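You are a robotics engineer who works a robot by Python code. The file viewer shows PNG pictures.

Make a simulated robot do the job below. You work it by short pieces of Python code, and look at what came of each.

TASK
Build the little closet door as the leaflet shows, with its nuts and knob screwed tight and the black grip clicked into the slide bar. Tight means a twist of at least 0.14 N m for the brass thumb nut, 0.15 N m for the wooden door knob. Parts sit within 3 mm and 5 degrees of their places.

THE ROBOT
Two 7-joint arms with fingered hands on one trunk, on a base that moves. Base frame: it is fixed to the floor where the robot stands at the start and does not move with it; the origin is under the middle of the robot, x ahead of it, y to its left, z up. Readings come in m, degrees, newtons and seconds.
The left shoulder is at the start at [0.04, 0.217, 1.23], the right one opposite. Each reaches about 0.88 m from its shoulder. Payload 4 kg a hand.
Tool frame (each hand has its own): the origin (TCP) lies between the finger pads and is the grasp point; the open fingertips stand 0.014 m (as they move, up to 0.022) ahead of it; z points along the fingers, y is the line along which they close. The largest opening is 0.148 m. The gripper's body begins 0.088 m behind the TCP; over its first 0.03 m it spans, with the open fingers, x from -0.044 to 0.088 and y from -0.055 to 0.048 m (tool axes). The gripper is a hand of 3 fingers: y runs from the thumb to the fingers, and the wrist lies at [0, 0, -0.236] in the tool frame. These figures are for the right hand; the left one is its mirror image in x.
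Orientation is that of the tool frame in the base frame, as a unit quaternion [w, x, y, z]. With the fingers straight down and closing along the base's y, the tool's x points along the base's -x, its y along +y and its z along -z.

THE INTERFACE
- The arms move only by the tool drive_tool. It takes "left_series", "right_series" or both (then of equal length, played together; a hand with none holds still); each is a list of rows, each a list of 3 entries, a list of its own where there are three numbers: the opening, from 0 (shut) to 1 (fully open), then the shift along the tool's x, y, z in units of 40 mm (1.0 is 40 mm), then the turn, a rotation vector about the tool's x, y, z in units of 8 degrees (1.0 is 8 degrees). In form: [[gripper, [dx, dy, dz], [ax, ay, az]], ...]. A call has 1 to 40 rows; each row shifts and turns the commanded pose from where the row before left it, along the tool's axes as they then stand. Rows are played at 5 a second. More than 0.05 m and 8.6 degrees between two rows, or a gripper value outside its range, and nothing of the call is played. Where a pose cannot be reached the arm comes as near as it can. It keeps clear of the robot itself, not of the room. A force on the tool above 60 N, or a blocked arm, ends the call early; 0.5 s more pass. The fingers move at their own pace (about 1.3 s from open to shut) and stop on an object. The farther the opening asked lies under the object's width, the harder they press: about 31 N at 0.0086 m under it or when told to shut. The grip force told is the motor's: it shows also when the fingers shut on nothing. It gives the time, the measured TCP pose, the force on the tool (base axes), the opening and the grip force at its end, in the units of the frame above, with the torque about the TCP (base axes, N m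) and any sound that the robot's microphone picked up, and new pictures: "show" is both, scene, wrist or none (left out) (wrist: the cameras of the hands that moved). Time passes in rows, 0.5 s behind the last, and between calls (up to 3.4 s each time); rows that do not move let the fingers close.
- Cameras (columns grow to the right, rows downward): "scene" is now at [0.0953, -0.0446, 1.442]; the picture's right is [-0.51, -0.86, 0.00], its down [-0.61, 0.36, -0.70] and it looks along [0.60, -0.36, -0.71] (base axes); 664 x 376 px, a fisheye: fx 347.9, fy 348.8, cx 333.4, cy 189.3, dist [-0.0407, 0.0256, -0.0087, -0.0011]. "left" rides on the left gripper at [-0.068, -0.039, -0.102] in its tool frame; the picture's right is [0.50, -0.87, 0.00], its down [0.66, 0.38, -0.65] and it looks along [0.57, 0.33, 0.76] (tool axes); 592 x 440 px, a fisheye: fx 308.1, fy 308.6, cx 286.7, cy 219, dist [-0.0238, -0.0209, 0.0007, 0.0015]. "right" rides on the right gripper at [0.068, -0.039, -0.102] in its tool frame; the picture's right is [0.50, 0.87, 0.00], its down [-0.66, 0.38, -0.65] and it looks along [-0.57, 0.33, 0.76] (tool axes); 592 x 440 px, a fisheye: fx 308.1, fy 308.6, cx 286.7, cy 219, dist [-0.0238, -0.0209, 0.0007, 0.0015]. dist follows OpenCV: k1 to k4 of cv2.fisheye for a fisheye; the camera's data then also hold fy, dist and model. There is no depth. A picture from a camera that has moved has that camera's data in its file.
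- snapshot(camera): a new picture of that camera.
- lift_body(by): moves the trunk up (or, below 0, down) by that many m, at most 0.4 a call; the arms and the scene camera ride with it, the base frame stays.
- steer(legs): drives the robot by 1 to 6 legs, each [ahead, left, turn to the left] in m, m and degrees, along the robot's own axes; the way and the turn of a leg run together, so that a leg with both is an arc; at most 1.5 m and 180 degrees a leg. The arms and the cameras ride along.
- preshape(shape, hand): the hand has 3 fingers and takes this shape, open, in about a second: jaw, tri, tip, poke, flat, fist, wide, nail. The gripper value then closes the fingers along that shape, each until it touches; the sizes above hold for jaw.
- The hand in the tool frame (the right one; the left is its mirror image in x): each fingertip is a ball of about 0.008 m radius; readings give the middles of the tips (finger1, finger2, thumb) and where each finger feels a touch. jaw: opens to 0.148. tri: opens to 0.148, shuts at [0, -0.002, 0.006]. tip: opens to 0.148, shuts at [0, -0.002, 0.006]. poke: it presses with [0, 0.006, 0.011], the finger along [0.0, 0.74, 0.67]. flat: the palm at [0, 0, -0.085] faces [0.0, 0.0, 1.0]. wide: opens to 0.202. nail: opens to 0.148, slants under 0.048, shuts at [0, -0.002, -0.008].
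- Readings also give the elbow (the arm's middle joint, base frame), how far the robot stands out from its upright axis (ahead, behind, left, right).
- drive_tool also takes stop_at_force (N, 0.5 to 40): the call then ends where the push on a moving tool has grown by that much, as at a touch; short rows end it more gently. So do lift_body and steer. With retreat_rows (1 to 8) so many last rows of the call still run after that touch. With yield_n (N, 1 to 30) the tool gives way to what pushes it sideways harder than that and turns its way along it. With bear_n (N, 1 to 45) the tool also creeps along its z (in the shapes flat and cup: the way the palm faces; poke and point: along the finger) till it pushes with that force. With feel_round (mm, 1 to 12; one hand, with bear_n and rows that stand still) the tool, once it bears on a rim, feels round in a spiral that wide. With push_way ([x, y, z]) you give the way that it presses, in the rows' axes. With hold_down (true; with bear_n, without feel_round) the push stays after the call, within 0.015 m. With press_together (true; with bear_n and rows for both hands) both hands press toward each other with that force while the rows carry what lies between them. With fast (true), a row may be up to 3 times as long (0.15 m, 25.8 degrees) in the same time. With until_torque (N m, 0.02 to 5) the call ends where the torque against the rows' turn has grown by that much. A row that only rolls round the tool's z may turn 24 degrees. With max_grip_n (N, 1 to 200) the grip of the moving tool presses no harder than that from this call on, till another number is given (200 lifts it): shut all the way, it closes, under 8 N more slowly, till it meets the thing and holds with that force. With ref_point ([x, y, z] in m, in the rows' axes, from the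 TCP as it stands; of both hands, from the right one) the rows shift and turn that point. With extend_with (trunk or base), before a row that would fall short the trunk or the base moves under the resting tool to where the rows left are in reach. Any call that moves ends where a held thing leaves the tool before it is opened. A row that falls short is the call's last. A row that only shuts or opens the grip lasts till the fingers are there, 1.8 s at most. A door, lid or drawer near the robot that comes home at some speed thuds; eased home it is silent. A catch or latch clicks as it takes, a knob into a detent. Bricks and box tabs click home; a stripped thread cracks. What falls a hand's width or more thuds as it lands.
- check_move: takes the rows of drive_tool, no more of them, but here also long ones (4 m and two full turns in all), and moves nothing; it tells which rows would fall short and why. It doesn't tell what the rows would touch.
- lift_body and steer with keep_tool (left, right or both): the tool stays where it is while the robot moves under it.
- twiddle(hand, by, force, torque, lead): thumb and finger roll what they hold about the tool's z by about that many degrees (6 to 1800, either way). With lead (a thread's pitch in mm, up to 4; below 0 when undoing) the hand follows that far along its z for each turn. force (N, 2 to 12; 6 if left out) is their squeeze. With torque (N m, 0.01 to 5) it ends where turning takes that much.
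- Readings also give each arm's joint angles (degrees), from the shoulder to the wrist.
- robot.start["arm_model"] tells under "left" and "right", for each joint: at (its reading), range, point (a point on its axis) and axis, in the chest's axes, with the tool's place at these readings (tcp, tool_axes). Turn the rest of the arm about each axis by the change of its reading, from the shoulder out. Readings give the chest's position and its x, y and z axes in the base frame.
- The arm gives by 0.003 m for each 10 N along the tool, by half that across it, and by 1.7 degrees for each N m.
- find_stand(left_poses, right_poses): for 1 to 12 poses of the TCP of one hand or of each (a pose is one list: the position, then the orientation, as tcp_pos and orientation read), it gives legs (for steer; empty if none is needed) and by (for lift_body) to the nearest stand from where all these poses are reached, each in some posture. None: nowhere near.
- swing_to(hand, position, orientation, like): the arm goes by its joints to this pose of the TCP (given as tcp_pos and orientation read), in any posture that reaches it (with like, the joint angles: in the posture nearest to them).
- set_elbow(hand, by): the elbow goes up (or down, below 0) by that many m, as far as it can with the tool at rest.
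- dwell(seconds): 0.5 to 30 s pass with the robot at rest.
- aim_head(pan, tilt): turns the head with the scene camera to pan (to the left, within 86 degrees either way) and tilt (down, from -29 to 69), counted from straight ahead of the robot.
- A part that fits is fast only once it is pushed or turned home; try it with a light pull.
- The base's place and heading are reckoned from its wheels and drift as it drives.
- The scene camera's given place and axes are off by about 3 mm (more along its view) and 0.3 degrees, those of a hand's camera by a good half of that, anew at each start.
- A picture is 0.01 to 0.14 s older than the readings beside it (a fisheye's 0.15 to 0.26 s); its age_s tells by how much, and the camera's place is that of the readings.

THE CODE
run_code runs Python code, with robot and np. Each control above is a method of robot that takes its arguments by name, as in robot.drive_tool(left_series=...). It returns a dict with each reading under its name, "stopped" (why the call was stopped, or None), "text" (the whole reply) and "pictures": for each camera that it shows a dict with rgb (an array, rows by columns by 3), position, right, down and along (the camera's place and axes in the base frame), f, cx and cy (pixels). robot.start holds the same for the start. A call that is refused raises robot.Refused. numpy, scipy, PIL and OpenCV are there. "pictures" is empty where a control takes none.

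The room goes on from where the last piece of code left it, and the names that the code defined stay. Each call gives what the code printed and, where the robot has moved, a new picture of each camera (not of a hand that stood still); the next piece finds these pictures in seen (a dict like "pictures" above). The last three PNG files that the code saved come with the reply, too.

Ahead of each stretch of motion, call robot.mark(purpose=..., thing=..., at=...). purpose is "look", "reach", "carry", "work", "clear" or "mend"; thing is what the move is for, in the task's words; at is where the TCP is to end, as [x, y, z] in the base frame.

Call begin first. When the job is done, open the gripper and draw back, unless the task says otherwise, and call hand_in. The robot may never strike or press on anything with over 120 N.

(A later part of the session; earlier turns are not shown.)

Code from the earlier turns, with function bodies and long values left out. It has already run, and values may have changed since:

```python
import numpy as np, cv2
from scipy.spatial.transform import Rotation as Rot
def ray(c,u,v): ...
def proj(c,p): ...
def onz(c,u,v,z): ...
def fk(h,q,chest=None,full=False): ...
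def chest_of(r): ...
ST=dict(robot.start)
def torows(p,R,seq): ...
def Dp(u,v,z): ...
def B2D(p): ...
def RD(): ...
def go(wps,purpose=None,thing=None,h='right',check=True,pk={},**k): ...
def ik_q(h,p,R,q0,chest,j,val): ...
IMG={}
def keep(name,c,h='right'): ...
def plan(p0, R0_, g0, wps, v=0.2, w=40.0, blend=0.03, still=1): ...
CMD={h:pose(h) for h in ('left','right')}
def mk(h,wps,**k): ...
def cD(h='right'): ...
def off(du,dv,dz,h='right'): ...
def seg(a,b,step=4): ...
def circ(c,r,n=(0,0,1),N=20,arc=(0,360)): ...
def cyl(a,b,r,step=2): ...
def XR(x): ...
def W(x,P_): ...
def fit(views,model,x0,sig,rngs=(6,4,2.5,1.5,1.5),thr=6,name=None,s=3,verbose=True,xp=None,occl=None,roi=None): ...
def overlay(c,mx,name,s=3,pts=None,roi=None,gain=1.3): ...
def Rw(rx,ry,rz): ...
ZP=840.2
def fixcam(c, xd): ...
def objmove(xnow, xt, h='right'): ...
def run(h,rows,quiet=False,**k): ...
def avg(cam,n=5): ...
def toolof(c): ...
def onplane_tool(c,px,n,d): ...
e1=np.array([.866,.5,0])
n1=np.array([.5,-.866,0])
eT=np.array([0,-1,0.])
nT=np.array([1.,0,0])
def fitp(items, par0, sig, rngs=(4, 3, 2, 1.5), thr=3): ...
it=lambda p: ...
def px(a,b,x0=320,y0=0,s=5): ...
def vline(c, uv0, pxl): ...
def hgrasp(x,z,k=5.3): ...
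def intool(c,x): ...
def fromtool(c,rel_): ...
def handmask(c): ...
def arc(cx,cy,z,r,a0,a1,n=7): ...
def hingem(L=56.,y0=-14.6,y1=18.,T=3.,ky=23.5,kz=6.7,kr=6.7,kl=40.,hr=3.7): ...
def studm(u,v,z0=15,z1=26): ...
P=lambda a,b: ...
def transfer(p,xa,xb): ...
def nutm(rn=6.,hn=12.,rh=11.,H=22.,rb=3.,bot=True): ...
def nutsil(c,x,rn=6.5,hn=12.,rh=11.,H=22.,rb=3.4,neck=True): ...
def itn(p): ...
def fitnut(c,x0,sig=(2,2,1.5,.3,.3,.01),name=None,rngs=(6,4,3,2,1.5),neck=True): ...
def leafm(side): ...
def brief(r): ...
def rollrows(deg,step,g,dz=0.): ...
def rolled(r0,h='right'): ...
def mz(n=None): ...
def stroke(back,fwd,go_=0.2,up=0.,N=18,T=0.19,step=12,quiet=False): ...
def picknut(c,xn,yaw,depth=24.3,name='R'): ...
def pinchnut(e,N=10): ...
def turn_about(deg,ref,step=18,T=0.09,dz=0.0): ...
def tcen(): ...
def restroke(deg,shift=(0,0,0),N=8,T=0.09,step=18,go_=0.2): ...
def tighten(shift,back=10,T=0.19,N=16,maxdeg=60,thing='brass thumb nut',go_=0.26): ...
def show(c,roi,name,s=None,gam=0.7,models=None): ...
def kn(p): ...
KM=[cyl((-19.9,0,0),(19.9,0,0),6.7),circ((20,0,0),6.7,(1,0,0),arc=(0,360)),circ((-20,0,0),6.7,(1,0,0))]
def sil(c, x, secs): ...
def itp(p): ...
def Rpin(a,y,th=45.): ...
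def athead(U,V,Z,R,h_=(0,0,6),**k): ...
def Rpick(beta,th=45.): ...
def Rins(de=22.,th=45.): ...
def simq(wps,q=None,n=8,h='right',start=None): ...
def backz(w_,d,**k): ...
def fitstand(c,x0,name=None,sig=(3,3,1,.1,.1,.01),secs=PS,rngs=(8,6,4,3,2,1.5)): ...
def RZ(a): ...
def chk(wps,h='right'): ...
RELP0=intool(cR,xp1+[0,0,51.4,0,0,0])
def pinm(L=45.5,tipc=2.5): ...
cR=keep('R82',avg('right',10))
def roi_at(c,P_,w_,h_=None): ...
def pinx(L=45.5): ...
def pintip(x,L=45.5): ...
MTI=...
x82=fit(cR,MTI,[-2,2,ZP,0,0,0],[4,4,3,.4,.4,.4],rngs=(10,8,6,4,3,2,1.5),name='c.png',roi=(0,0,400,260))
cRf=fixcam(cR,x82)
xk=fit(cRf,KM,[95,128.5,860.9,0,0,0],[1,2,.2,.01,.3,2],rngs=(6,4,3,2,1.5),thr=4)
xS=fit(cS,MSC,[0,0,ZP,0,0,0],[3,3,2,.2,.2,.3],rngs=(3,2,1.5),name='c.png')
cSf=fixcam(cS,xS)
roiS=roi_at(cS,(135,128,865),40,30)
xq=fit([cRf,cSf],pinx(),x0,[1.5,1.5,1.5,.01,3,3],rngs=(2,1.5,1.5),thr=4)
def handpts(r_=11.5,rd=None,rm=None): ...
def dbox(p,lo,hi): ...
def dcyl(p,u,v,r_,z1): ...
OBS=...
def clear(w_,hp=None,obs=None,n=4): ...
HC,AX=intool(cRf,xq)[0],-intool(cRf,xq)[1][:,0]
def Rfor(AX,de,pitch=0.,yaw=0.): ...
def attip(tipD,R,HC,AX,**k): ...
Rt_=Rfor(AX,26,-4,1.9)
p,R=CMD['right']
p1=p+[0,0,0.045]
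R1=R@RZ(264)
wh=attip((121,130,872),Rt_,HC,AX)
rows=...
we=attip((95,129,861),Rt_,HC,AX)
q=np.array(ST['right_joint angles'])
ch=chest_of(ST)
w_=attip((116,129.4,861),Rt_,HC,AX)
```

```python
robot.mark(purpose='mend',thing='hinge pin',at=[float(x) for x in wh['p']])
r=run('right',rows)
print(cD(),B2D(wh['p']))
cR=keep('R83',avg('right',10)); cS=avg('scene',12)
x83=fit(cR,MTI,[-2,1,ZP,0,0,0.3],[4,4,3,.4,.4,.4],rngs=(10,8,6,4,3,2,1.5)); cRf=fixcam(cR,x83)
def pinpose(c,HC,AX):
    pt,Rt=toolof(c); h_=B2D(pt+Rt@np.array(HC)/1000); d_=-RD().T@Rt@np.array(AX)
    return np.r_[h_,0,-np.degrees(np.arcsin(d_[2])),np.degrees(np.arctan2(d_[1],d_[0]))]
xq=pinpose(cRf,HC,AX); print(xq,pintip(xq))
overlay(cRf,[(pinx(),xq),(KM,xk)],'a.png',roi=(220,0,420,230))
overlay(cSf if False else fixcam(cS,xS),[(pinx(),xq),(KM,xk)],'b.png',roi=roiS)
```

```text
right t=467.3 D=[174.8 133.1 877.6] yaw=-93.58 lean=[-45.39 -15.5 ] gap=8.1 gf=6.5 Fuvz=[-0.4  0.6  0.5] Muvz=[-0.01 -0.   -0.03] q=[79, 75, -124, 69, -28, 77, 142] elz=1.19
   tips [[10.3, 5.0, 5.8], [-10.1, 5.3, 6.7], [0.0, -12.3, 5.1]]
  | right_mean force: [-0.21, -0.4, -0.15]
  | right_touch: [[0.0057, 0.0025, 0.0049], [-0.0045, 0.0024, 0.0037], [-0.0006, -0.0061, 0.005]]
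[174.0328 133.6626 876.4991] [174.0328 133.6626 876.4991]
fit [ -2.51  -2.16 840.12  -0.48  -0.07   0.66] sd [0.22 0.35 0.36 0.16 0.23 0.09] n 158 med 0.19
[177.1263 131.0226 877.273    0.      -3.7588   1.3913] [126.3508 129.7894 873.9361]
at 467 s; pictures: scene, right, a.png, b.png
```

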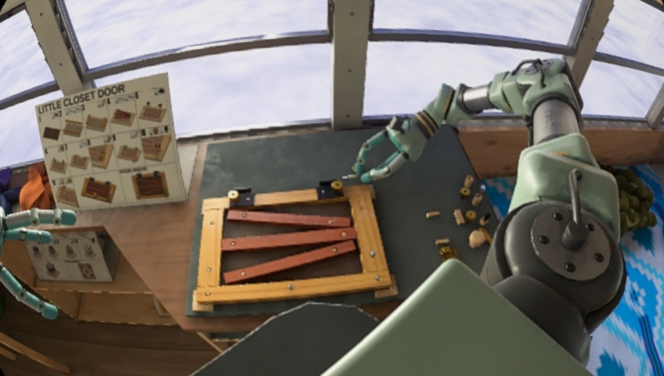

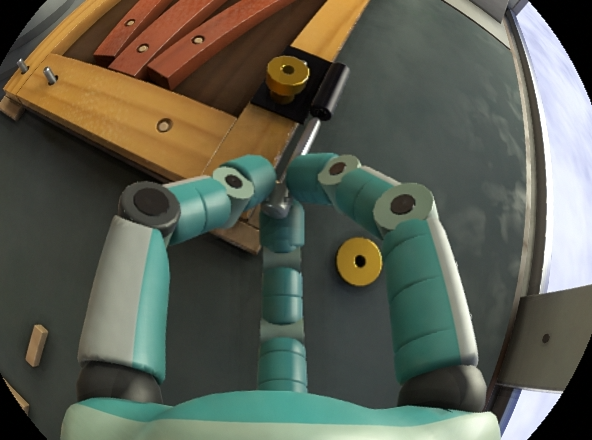

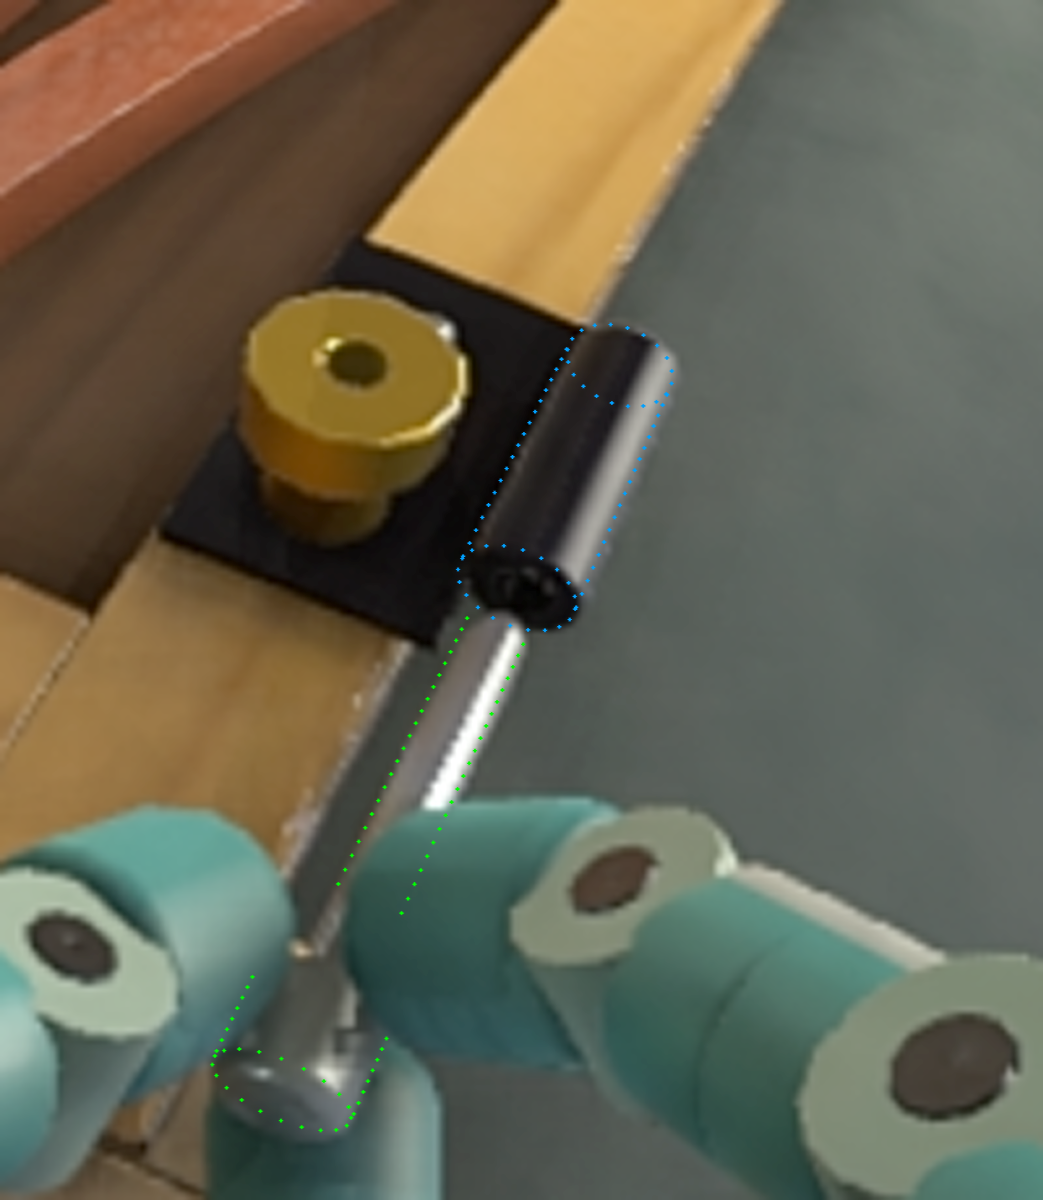

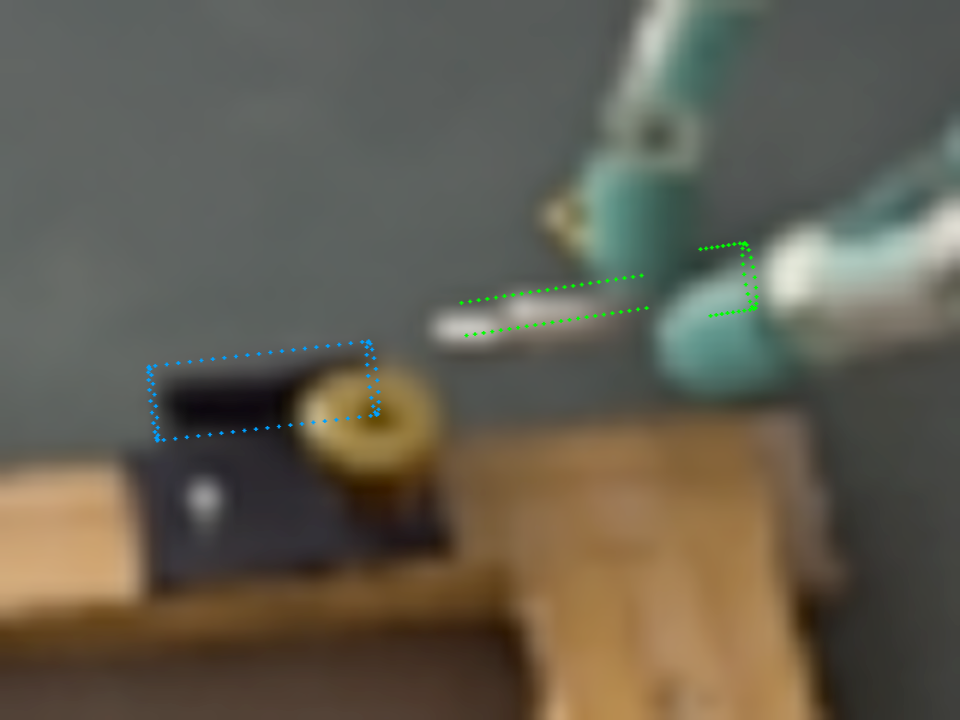

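```python
show(IMG['R81'][0],(275,75,325,125),'a.png',s=20,gam=0.8)
show(IMG['R82'][0],(290,105,340,155),'b.png',s=20,gam=0.8)
show(IMG['R83'][0],(295,90,345,140),'c.png',s=20,gam=0.55)
```

```text
a.png origin 275 75 scale 20
b.png origin 290 105 scale 20
c.png origin 295 90 scale 20
at 467 s; pictures: a.png, b.png, c.png
```

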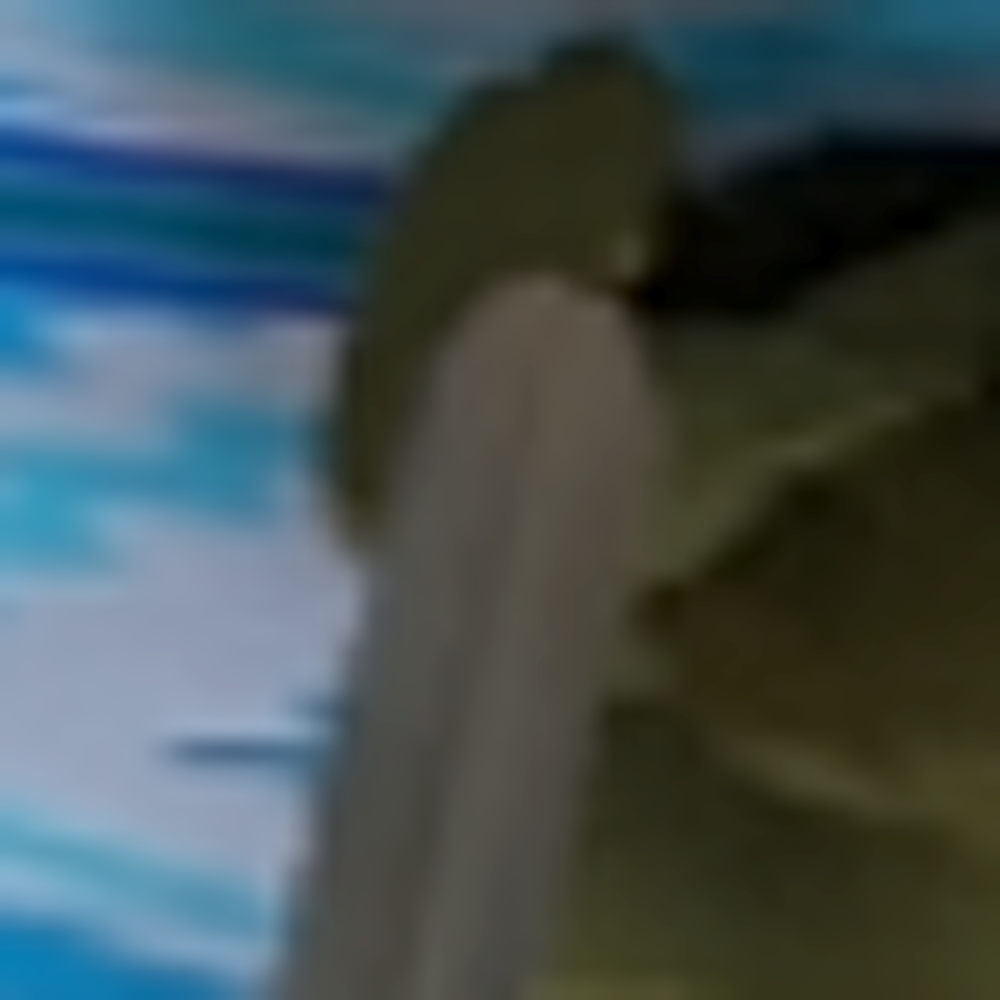

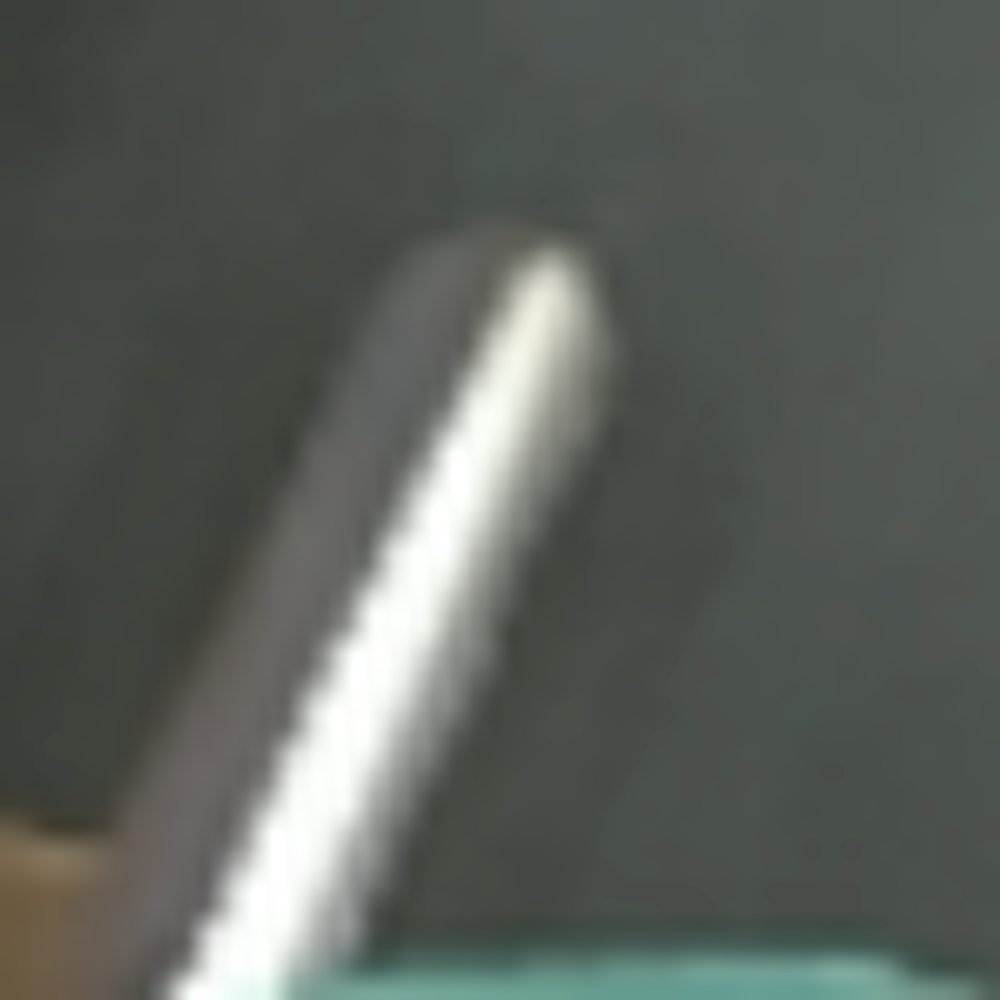

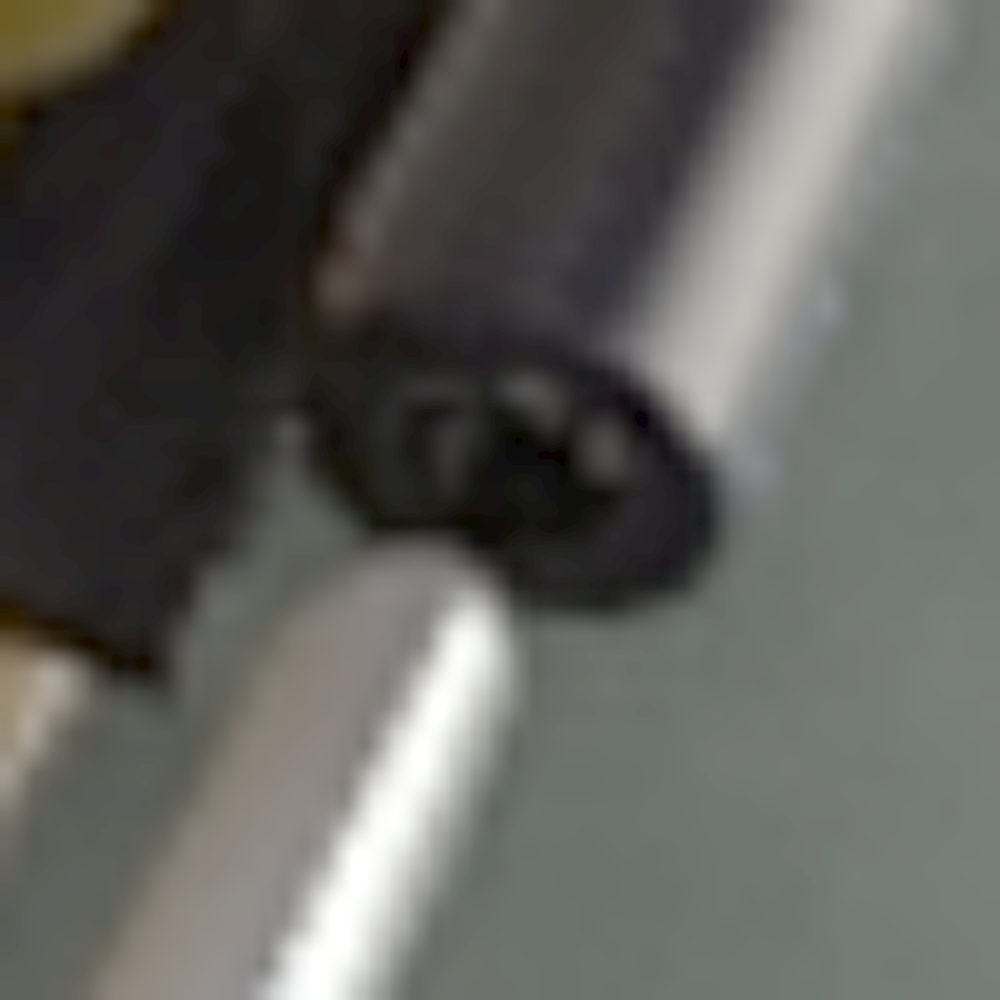

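```python
def arcx(x0,r_,a0,a1,n=6):
    A=np.radians(np.linspace(a0,a1,n+1)); P_=np.c_[np.full(n+1,x0),r_*np.cos(A),r_*np.sin(A)]
    return [seg(P_[i],P_[i+1],0.4) for i in range(n)]
def pinsil(c,x,L=45.5,hend=5.3):
    e=XR(x).T@(B2D(c['position'])-np.array(x[:3],float)); az=np.degrees(np.arctan2(e[2],e[1])); t=-5.4-L
    return [cyl((t+3.5,0,0),(-22,0,0),2.95,1.)]+arcx(t,1.55,az-60,az+60,3)+[cyl((1,0,0),(4,0,0),6.03,1)]+arcx(hend-0.6,5.9,az+110,az+250,6)+arcx(-5.4,6.0,az-25,az+15,2)
c81=IMG['R81'][0]
x0=pinpose(c81,[-0.6,-0.8,7.3],RELP0[1]@[0,0,-1.])
# use a frame without gimbal lock: fit small tilts about the hanging pose
def xhang(p):
    Rm=Rot.from_rotvec(np.radians([p[3],p[4],0])).as_matrix()@XR(x0); e=Rot.from_matrix(Rm).as_euler('ZYX',degrees=True); return np.r_[p[:3],e[::-1]]
ax0=RD().T@ray(c81,290,150)
par,sd=fitp(lambda p:[(c81,pinsil(c81,x0,p[5]),xhang(p))],np.r_[x0[:3],0,0,45.5],[.3,1,1,3,.3,1],rngs=(4,3,2,1.5)); print(par.round(2),sd.round(2)); LP=par[5]
overlay(c81,[(pinsil(c81,x0,LP),xhang(par))],'c.png',s=8)
for k,xd in (('R82',x82),('R83',x83)):
    c=fixcam(IMG[k][0],xd); xa=pinpose(c,HC,AX)
    xb=fit(c,pinsil(c,xa,LP),xa,[1,1,1,.01,4,4],rngs=(3,2,1.5,1.5),thr=3); print(k,pintip(xb,LP),intool(c,xb)[0],-intool(c,xb)[1][:,0])
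overlay(c,[(pinsil(c,xb,LP),xb)],'a.png',s=8)
KM2=[cyl((-18,0,0),(18,0,0),6.6),circ((20,0,0),6.5,(1,0,0),N=30)]
xk=fit([fixcam(IMG['R82'][0],x82),c],KM2,xk,[1,2,1,.01,.3,2],rngs=(3,2,1.5),thr=4); print('mouth',B2D(W(xk,np.array([20,0,0.]))))
overlay(c,[(KM2,xk)],'b.png',s=8)
```

```text
[424.3  111.95 919.23   2.01  -0.11  44.47] [0.29 0.12 0.07 0.2  0.29 0.21]
fit [183.81 126.71 875.56  -0.   -23.15 -14.13] sd [0.18 0.33 0.88 0.01 0.69 0.58] n 66 med 0.31
R82 [139.349  137.9016 855.9588] [-0.2335 -1.7027  1.9308] [0.5406 0.1219 0.8324]
fit [178.4  131.05 876.78  -0.    -2.38   1.01] sd [0.26 0.13 0.9  0.01 0.77 0.22] n 61 med 0.15
R83 [128.5871 130.179  874.7023] [-0.8158 -1.3199  2.1068] [0.5578 0.1173 0.8216]
fit [ 92.94 128.74 860.31  -0.     0.06   2.41] sd [0.28 0.06 0.49 0.01 0.28 0.25] n 129 med 0.41
mouth [112.9231 129.5824 860.2915]
at 467 s; pictures: c.png, a.png, b.png
```

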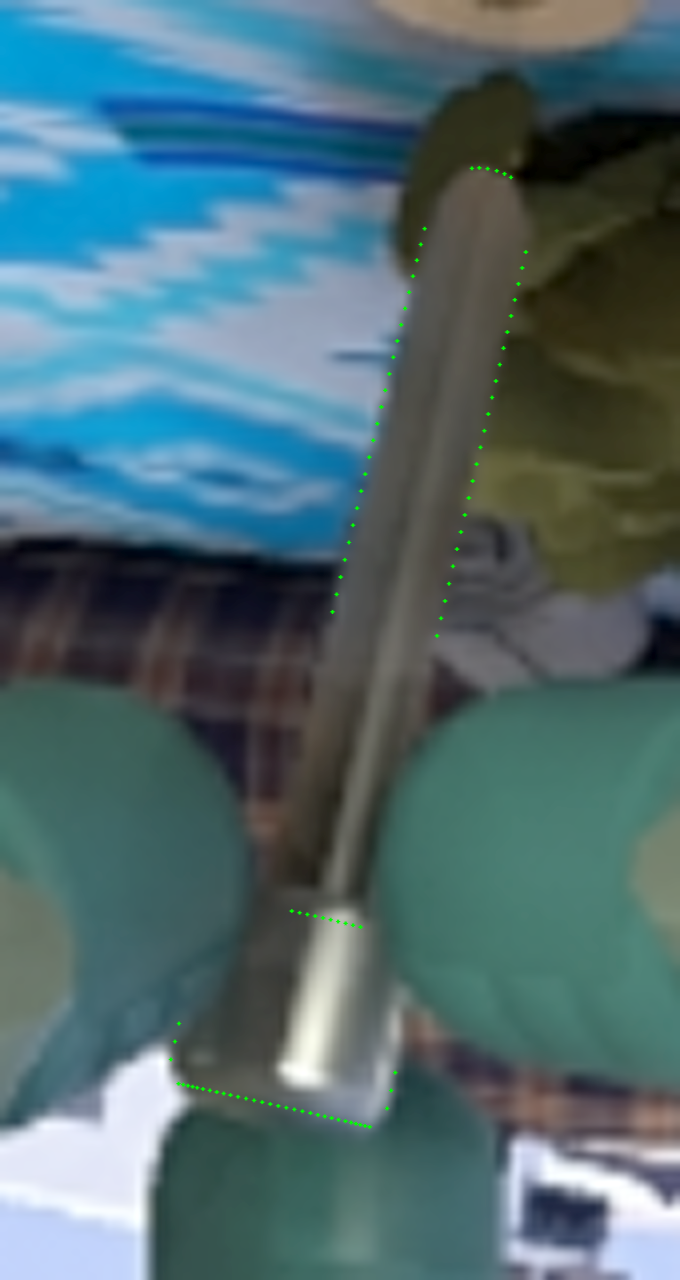

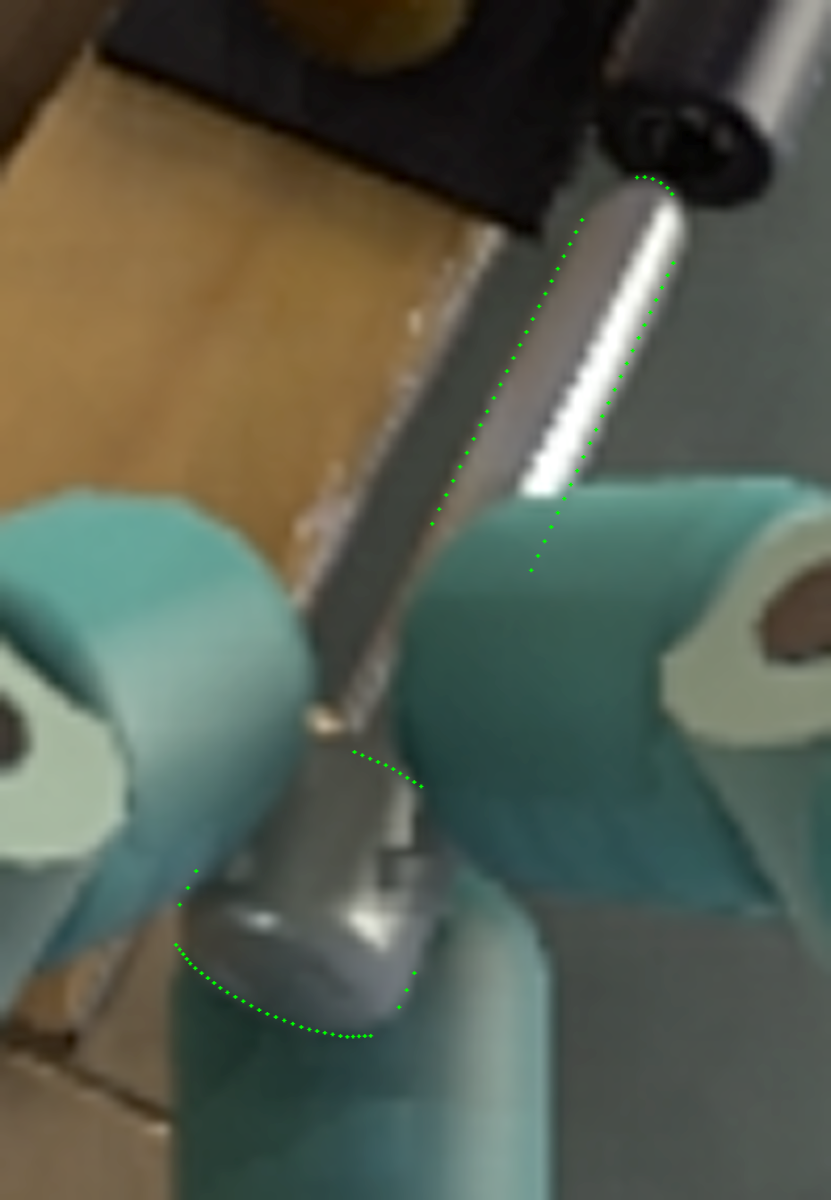

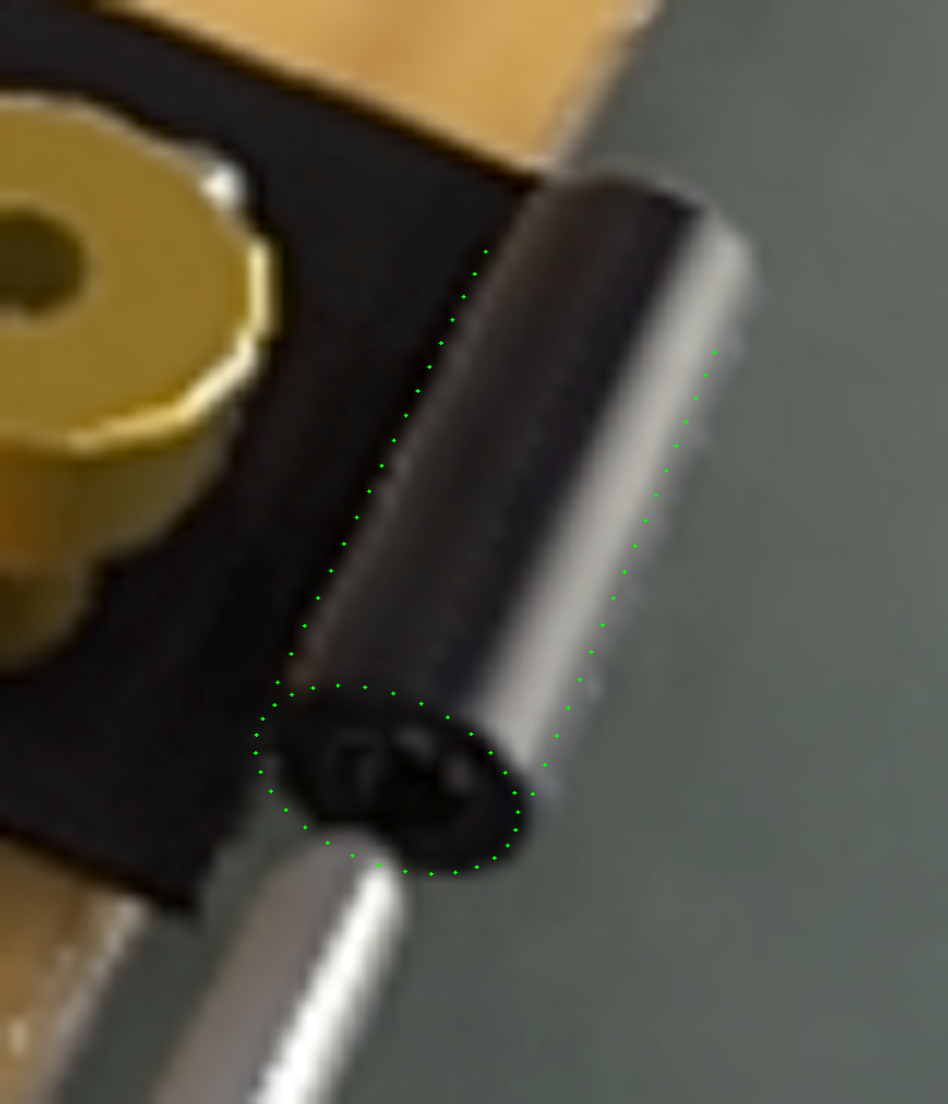

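```python
HC=np.array([-0.9,-1.3,2.5]); AX=np.array([0.555,0.118,0.823]); AX/=np.linalg.norm(AX); LT=5.4+LP
cRf=fixcam(IMG['R83'][0],x83); xq=pinpose(cRf,HC,AX); print(xq,pintip(xq,LP))
def pinat(tip,pitch,yaw):
    x=np.r_[0,0,0,0,pitch,yaw]; x[:3]=np.array(tip)+XR(x)@np.array([LT,0,0]); return x
MO=np.array([112.9,130.1,860.6])
w1=objmove(xq,pinat(MO+[7,0.2,4],-3.5,2)); w2=objmove(xq,pinat(MO+[3.5,0.1,0.2],-3.5,2))
r=go([dict(w1,v=0.025),dict(w2,v=0.012)],'carry','hinge pin',pk=dict(blend=0.002,still=3),stop_at_force=2.5)
def pinlook(name,x0,model=MTI,kn=None):
    c=keep(name,avg('right',10)); xd=fit(c,model,x0,[4,4,3,.4,.4,.4],rngs=(8,6,4,3,2,1.5),verbose=False); cf=fixcam(c,xd)
    xa=pinpose(cf,HC,AX); print('pin',xa.round(1),'tip',pintip(xa,LP).round(1))
    overlay(cf,[(pinsil(cf,xa,LP),xa),(KM2,kn)],'a.png',roi=(250,70,370,230),gain=1.6); return cf,xd,xa
cRf,x84,xq=pinlook('R84',x83,kn=xk+[0,0.5,0,0,0,0])
```

```text
[178.1384 130.9604 876.4886   0.      -2.5663   1.0101] [128.3289 130.0822 874.2558]
right t=469.3 D=[163.1 134.5 863.6] yaw=-92.58 lean=[-44.73 -15.93] gap=8.1 gf=5.9 Fuvz=[ 0.5 -0.1 -0.5] Muvz=[-0.03  0.02 -0.02] q=[78, 72, -124, 68, -28, 75, 142] elz=1.18
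   tips [[10.3, 5.0, 5.8], [-10.1, 5.3, 6.7], [0.0, -12.3, 5.1]]
  | right_mean force: [-0.16, -0.79, -0.13]
  | right_touch: [[0.0062, 0.0018, 0.0059], [-0.0051, 0.0023, 0.0037], [0.0005, -0.0068, 0.0054]]
pin [166.2 132.2 864.4   0.   -3.4   1.8] tip [116.4 130.6 861.4]
at 469 s; pictures: scene, right, a.png
```

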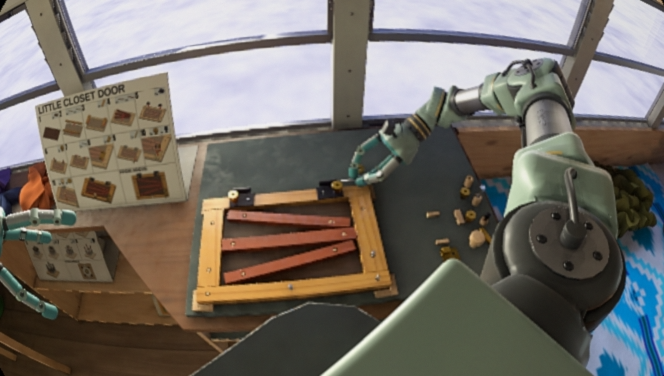

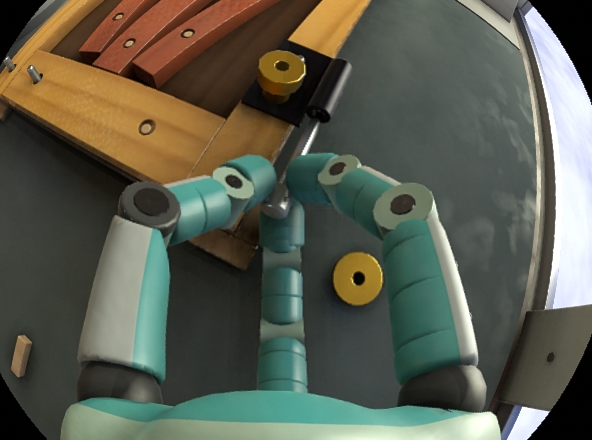

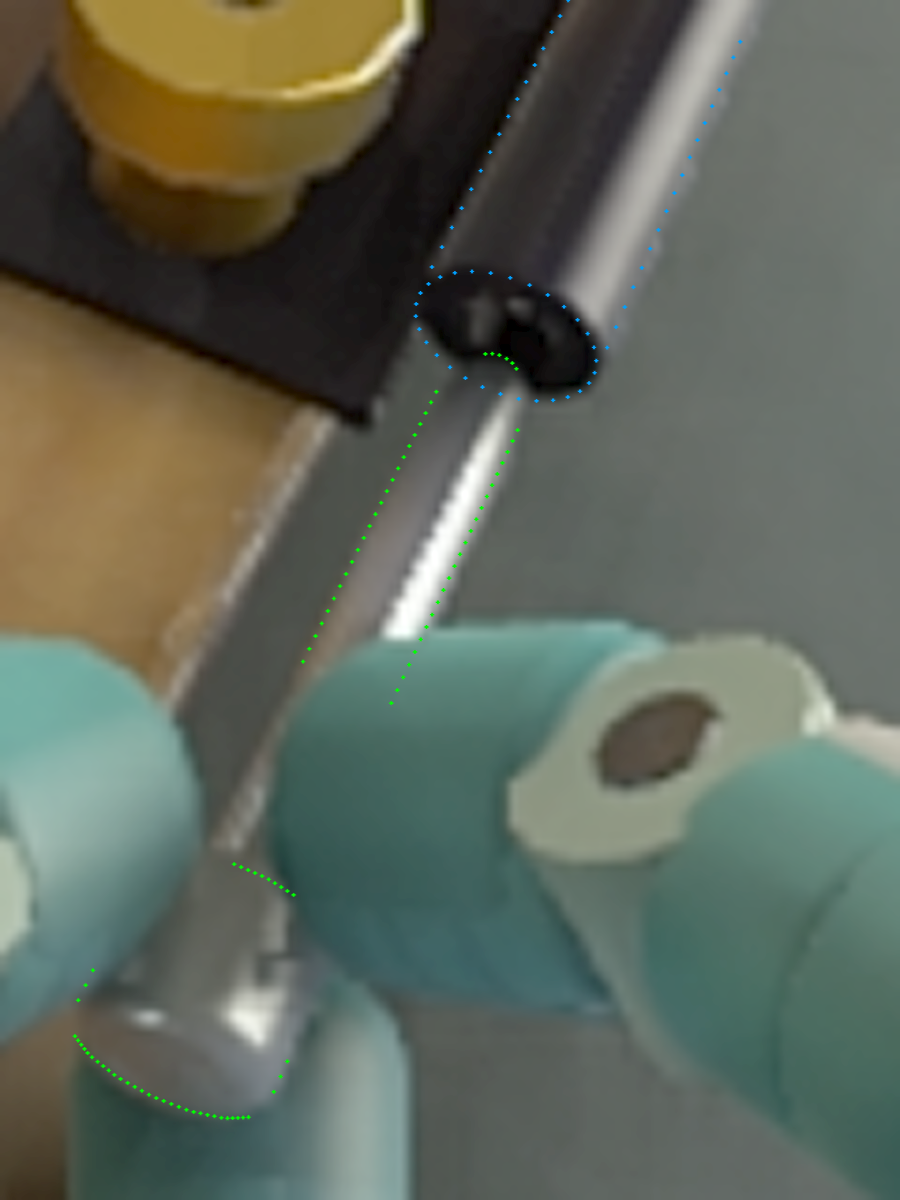

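```python
u0=cD()[0]
r=go([dict(p=off(-3,-0.35,-0.6),v=0.008),dict(p=off(-19,-0.9,-1.2),v=0.010)],'work','hinge pin',pk=dict(blend=0.001,still=1),stop_at_force=2)
print('went',u0-cD()[0])
cRf,x85,xq=pinlook('R85',x84,kn=xk+[0,0.5,0,0,0,0])
```

```text
right t=470.5 D=[162.8 134.1 863.2] yaw=-92.58 lean=[-44.73 -15.93] gap=7.9 gf=8.4 Fuvz=[ 1.6  1.1 -0.2] Muvz=[ 0.02 -0.02  0.02] q=[78, 72, -124, 68, -28, 75, 142] elz=1.18
   tips [[10.3, 5.0, 5.8], [-8.6, 6.1, 6.1], [0.0, -12.3, 5.1]]
  STOPPED: stopped in row 4 (right hand): the force on the tool changed by as much as was asked; the commanded pose now lies on the row's line, as far along as the tool got
  | right_touch: [[0.0055, 0.0022, 0.0068], [-0.0052, 0.0008, 0.0037], [-0.0008, -0.0072, 0.0052]]
  | stopped in row 4 (right hand): the force on the tool changed by as much as was asked; the commanded pose now lies on the row's line, as far along as the tool got
went -0.8242738676100316
pin [166.1 131.8 863.7   0.   -3.4   1.7] tip [116.3 130.3 860.7]
at 471 s; pictures: scene, a.png
```

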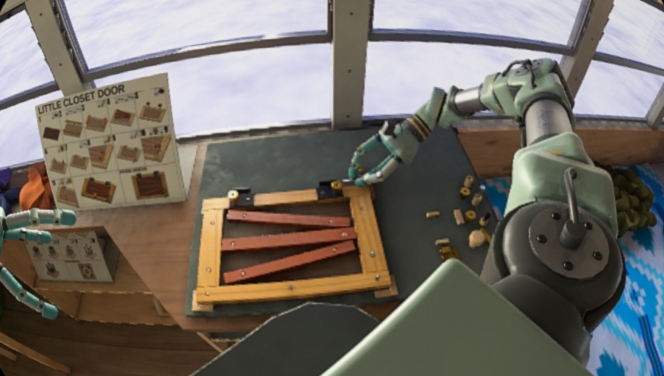

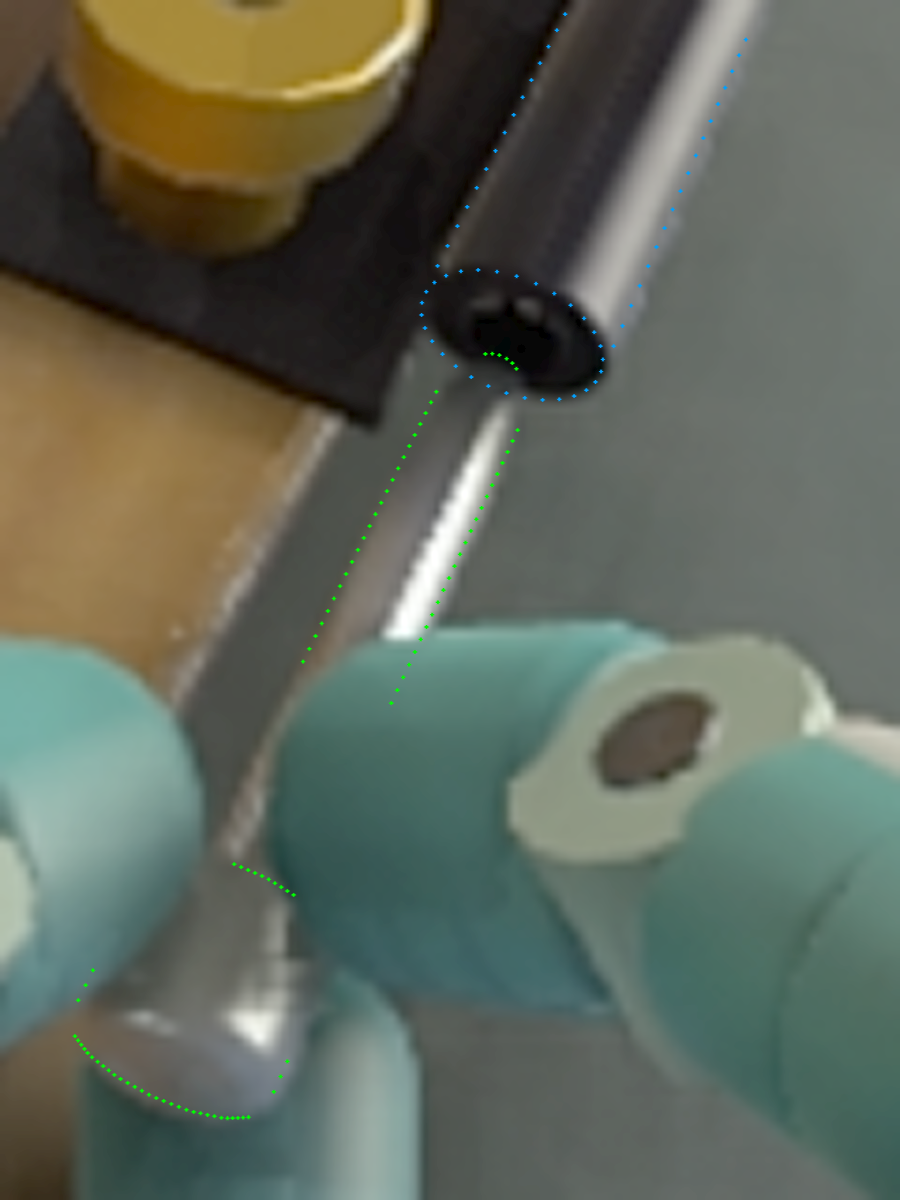

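```python
cS83=cS
d_=np.array(px(372,417,roiS[0],roiS[1],12))-proj(cS83,Dp(110,105,880.1)); print('shift',d_,np.array(px(204,497,roiS[0],roiS[1],12))-proj(cS83,Dp(80,105,858.5)))
c83=fixcam(IMG['R83'][0],x83); tp=px(440,555,295,90,20)
for z in (876,874,872,870,868):
    t_=B2D(onz(c83,*tp,z/1000)); print(t_.round(1),((proj(cS83,Dp(*t_))+d_-roiS[:2]+.5)*12).round())
cS=avg('scene',16); cL=avg('left',16)
show(cS,(318,168,378,198),'b.png',s=20,gam=0.6); show(cL,roi_at(cL,(135,128,865),20),'c.png',s=28,gam=0.6)
```

```text
shift [-0.1242 -0.8331] [-0.1062 -2.0073]
[128.6 130.1 876. ] [457. 317.]
[127.1 130.1 874. ] [449. 326.]
[125.6 130.  872. ] [440. 334.]
[124. 130. 870.] [432. 342.]
[122.5 129.9 868. ] [423. 351.]
b.png origin 318 168 scale 20
c.png origin 282 164 scale 28
at 471 s; pictures: b.png, c.png
```

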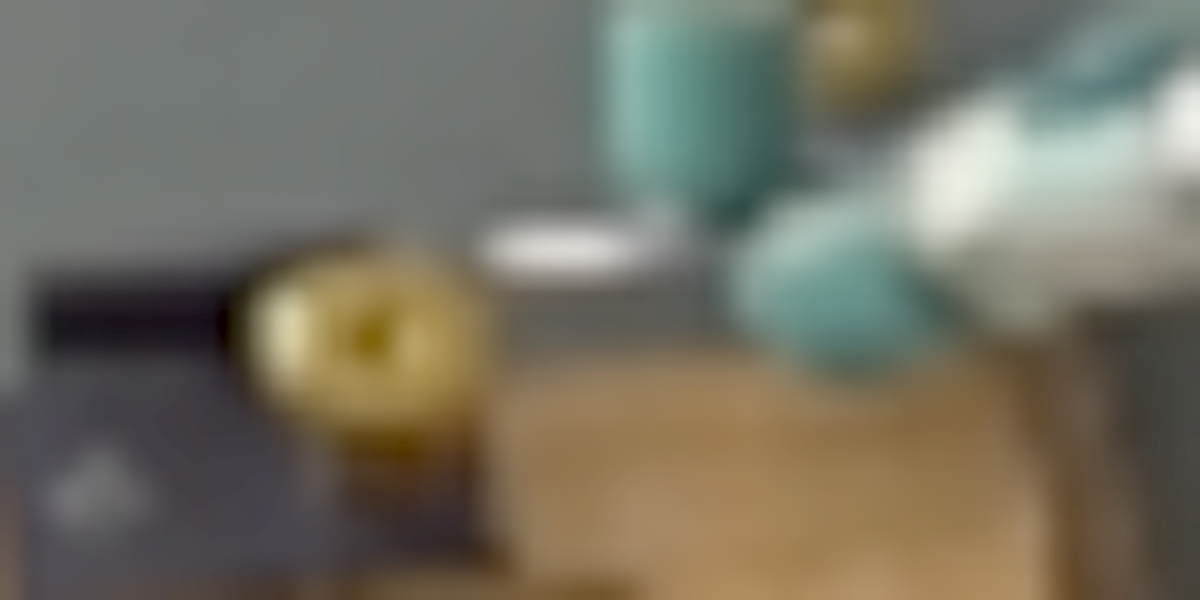

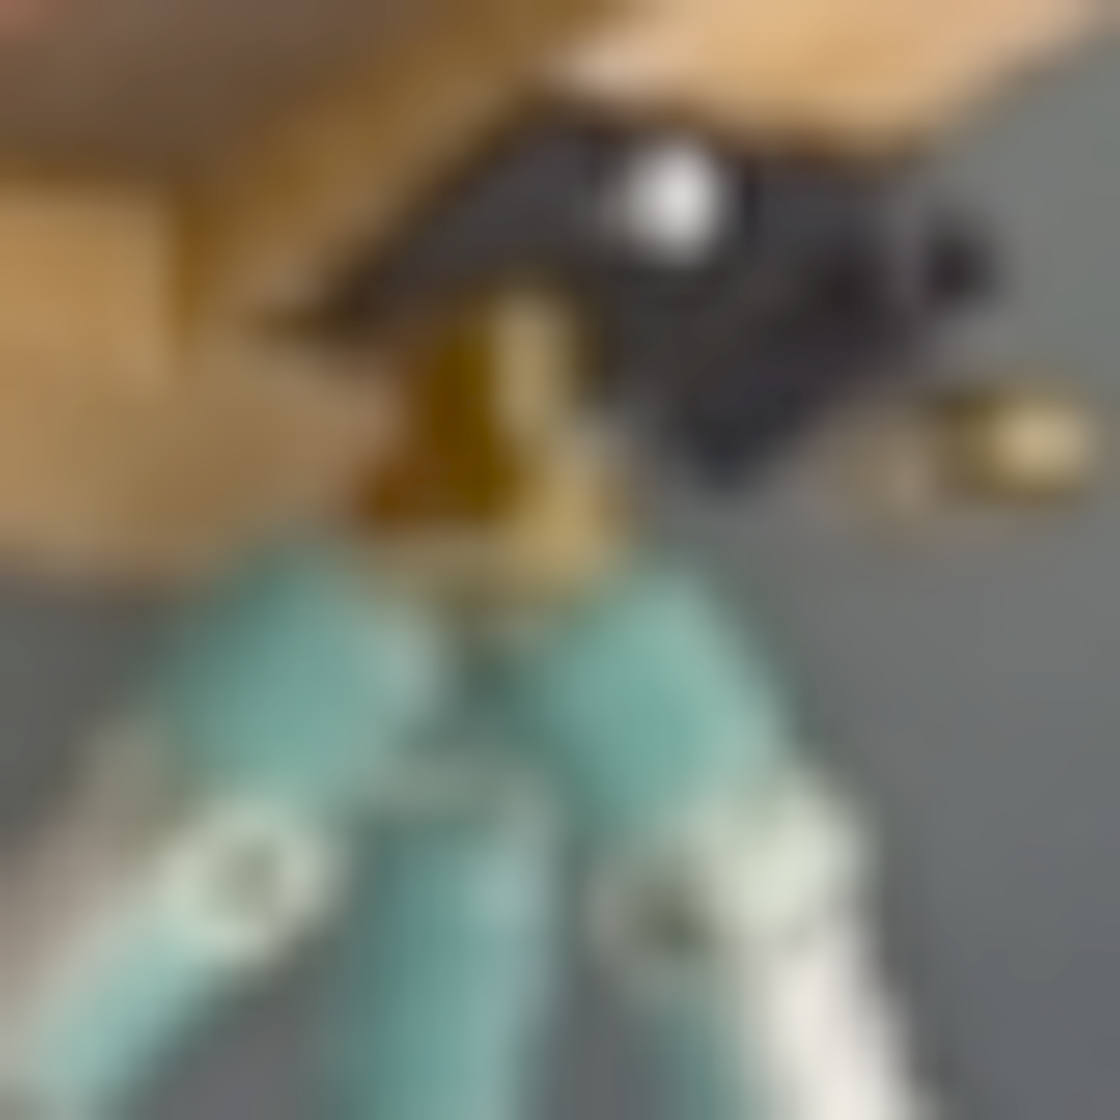

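```python
o=B2D(cRf['position']); t0=pintip(xq,LP); d_=(t0-o)/np.linalg.norm(t0-o); t1=t0+d_*(113.5-t0[0])/d_[0]; print('tip now',t1)
pt,Rt=toolof(cRf); TIP=Rt.T@(Dp(*t1)-pt)*1000; HC=HC+np.array([-0.3,0.2,0.5]); AX=TIP-HC; LT=np.linalg.norm(AX); AX/=LT; LP=LT-5.4; print(LT,AX,np.degrees(np.arccos(AX[2])))
xq=pinpose(cRf,HC,AX); print(xq)
w0=objmove(xq,pinat(pintip(xq,LP)+[2.5,0,0.3],xq[4],xq[5])); w1=objmove(xq,pinat(MO+[2.5,0.3,0],-4,2)); w2=objmove(xq,pinat(MO+[-17,-0.3,-0.6],-3.3,2))
print(clear(w1),clear(w2))
r=go([dict(w0,v=0.012),dict(w1,v=0.008)],'mend','hinge pin',pk=dict(blend=0.0005,w=8,still=0),quiet=True)
u0=cD()[0]
r=go([dict(w2,v=0.010)],'work','hinge pin',pk=dict(still=1),stop_at_force=2.2)
print('went',u0-cD()[0])
cRf,x86,xq=pinlook('R86',x85,kn=xk+[0,0.5,0,0,0,0])
```

```text
tip now [113.5    130.1618 856.8882]
52.73742630379568 [0.5055 0.1321 0.8527] 31.49803307018019
[165.8378 131.8128 863.1544   0.      -6.8239   1.8067]
[('th0/door', 0.6), ('f20/jig', 4.8), ('f22/mat', 4.9), ('f21/mat', 5.1)] [('th0/door', -0.3), ('f22/mat', 3.3), ('f21/mat', 3.6), ('f20/jig', 3.8)]
right t=472.9 D=[162.2 132.9 866. ] yaw=-92.34 lean=[-46.27 -16.19] gap=8.6 gf=7.6 Fuvz=[ 1.8 -0.2 -0.2] Muvz=[0.01 0.   0.01] q=[75, 72, -123, 65, -25, 79, 138] elz=1.18
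   tips [[10.3, 5.5, 5.4], [-10.5, 6.0, 6.4], [0.0, -12.3, 5.1]]
  STOPPED: stopped in row 4 (right hand): the force on the tool changed by as much as was asked; the commanded pose now lies on the row's line, as far along as the tool got
  | right_touch: [[0.0051, 0.002, 0.0044], [-0.0052, 0.0017, 0.0049], [0.0002, -0.0063, 0.0048]]
  | stopped in row 4 (right hand): the force on the tool changed by as much as was asked; the commanded pose now lies on the row's line, as far along as the tool got
went 1.7586906372914086
pin [165.5 132.5 865.2   0.   -4.1   1.9] tip [112.9 130.7 861.4]
at 473 s; pictures: scene, a.png
```

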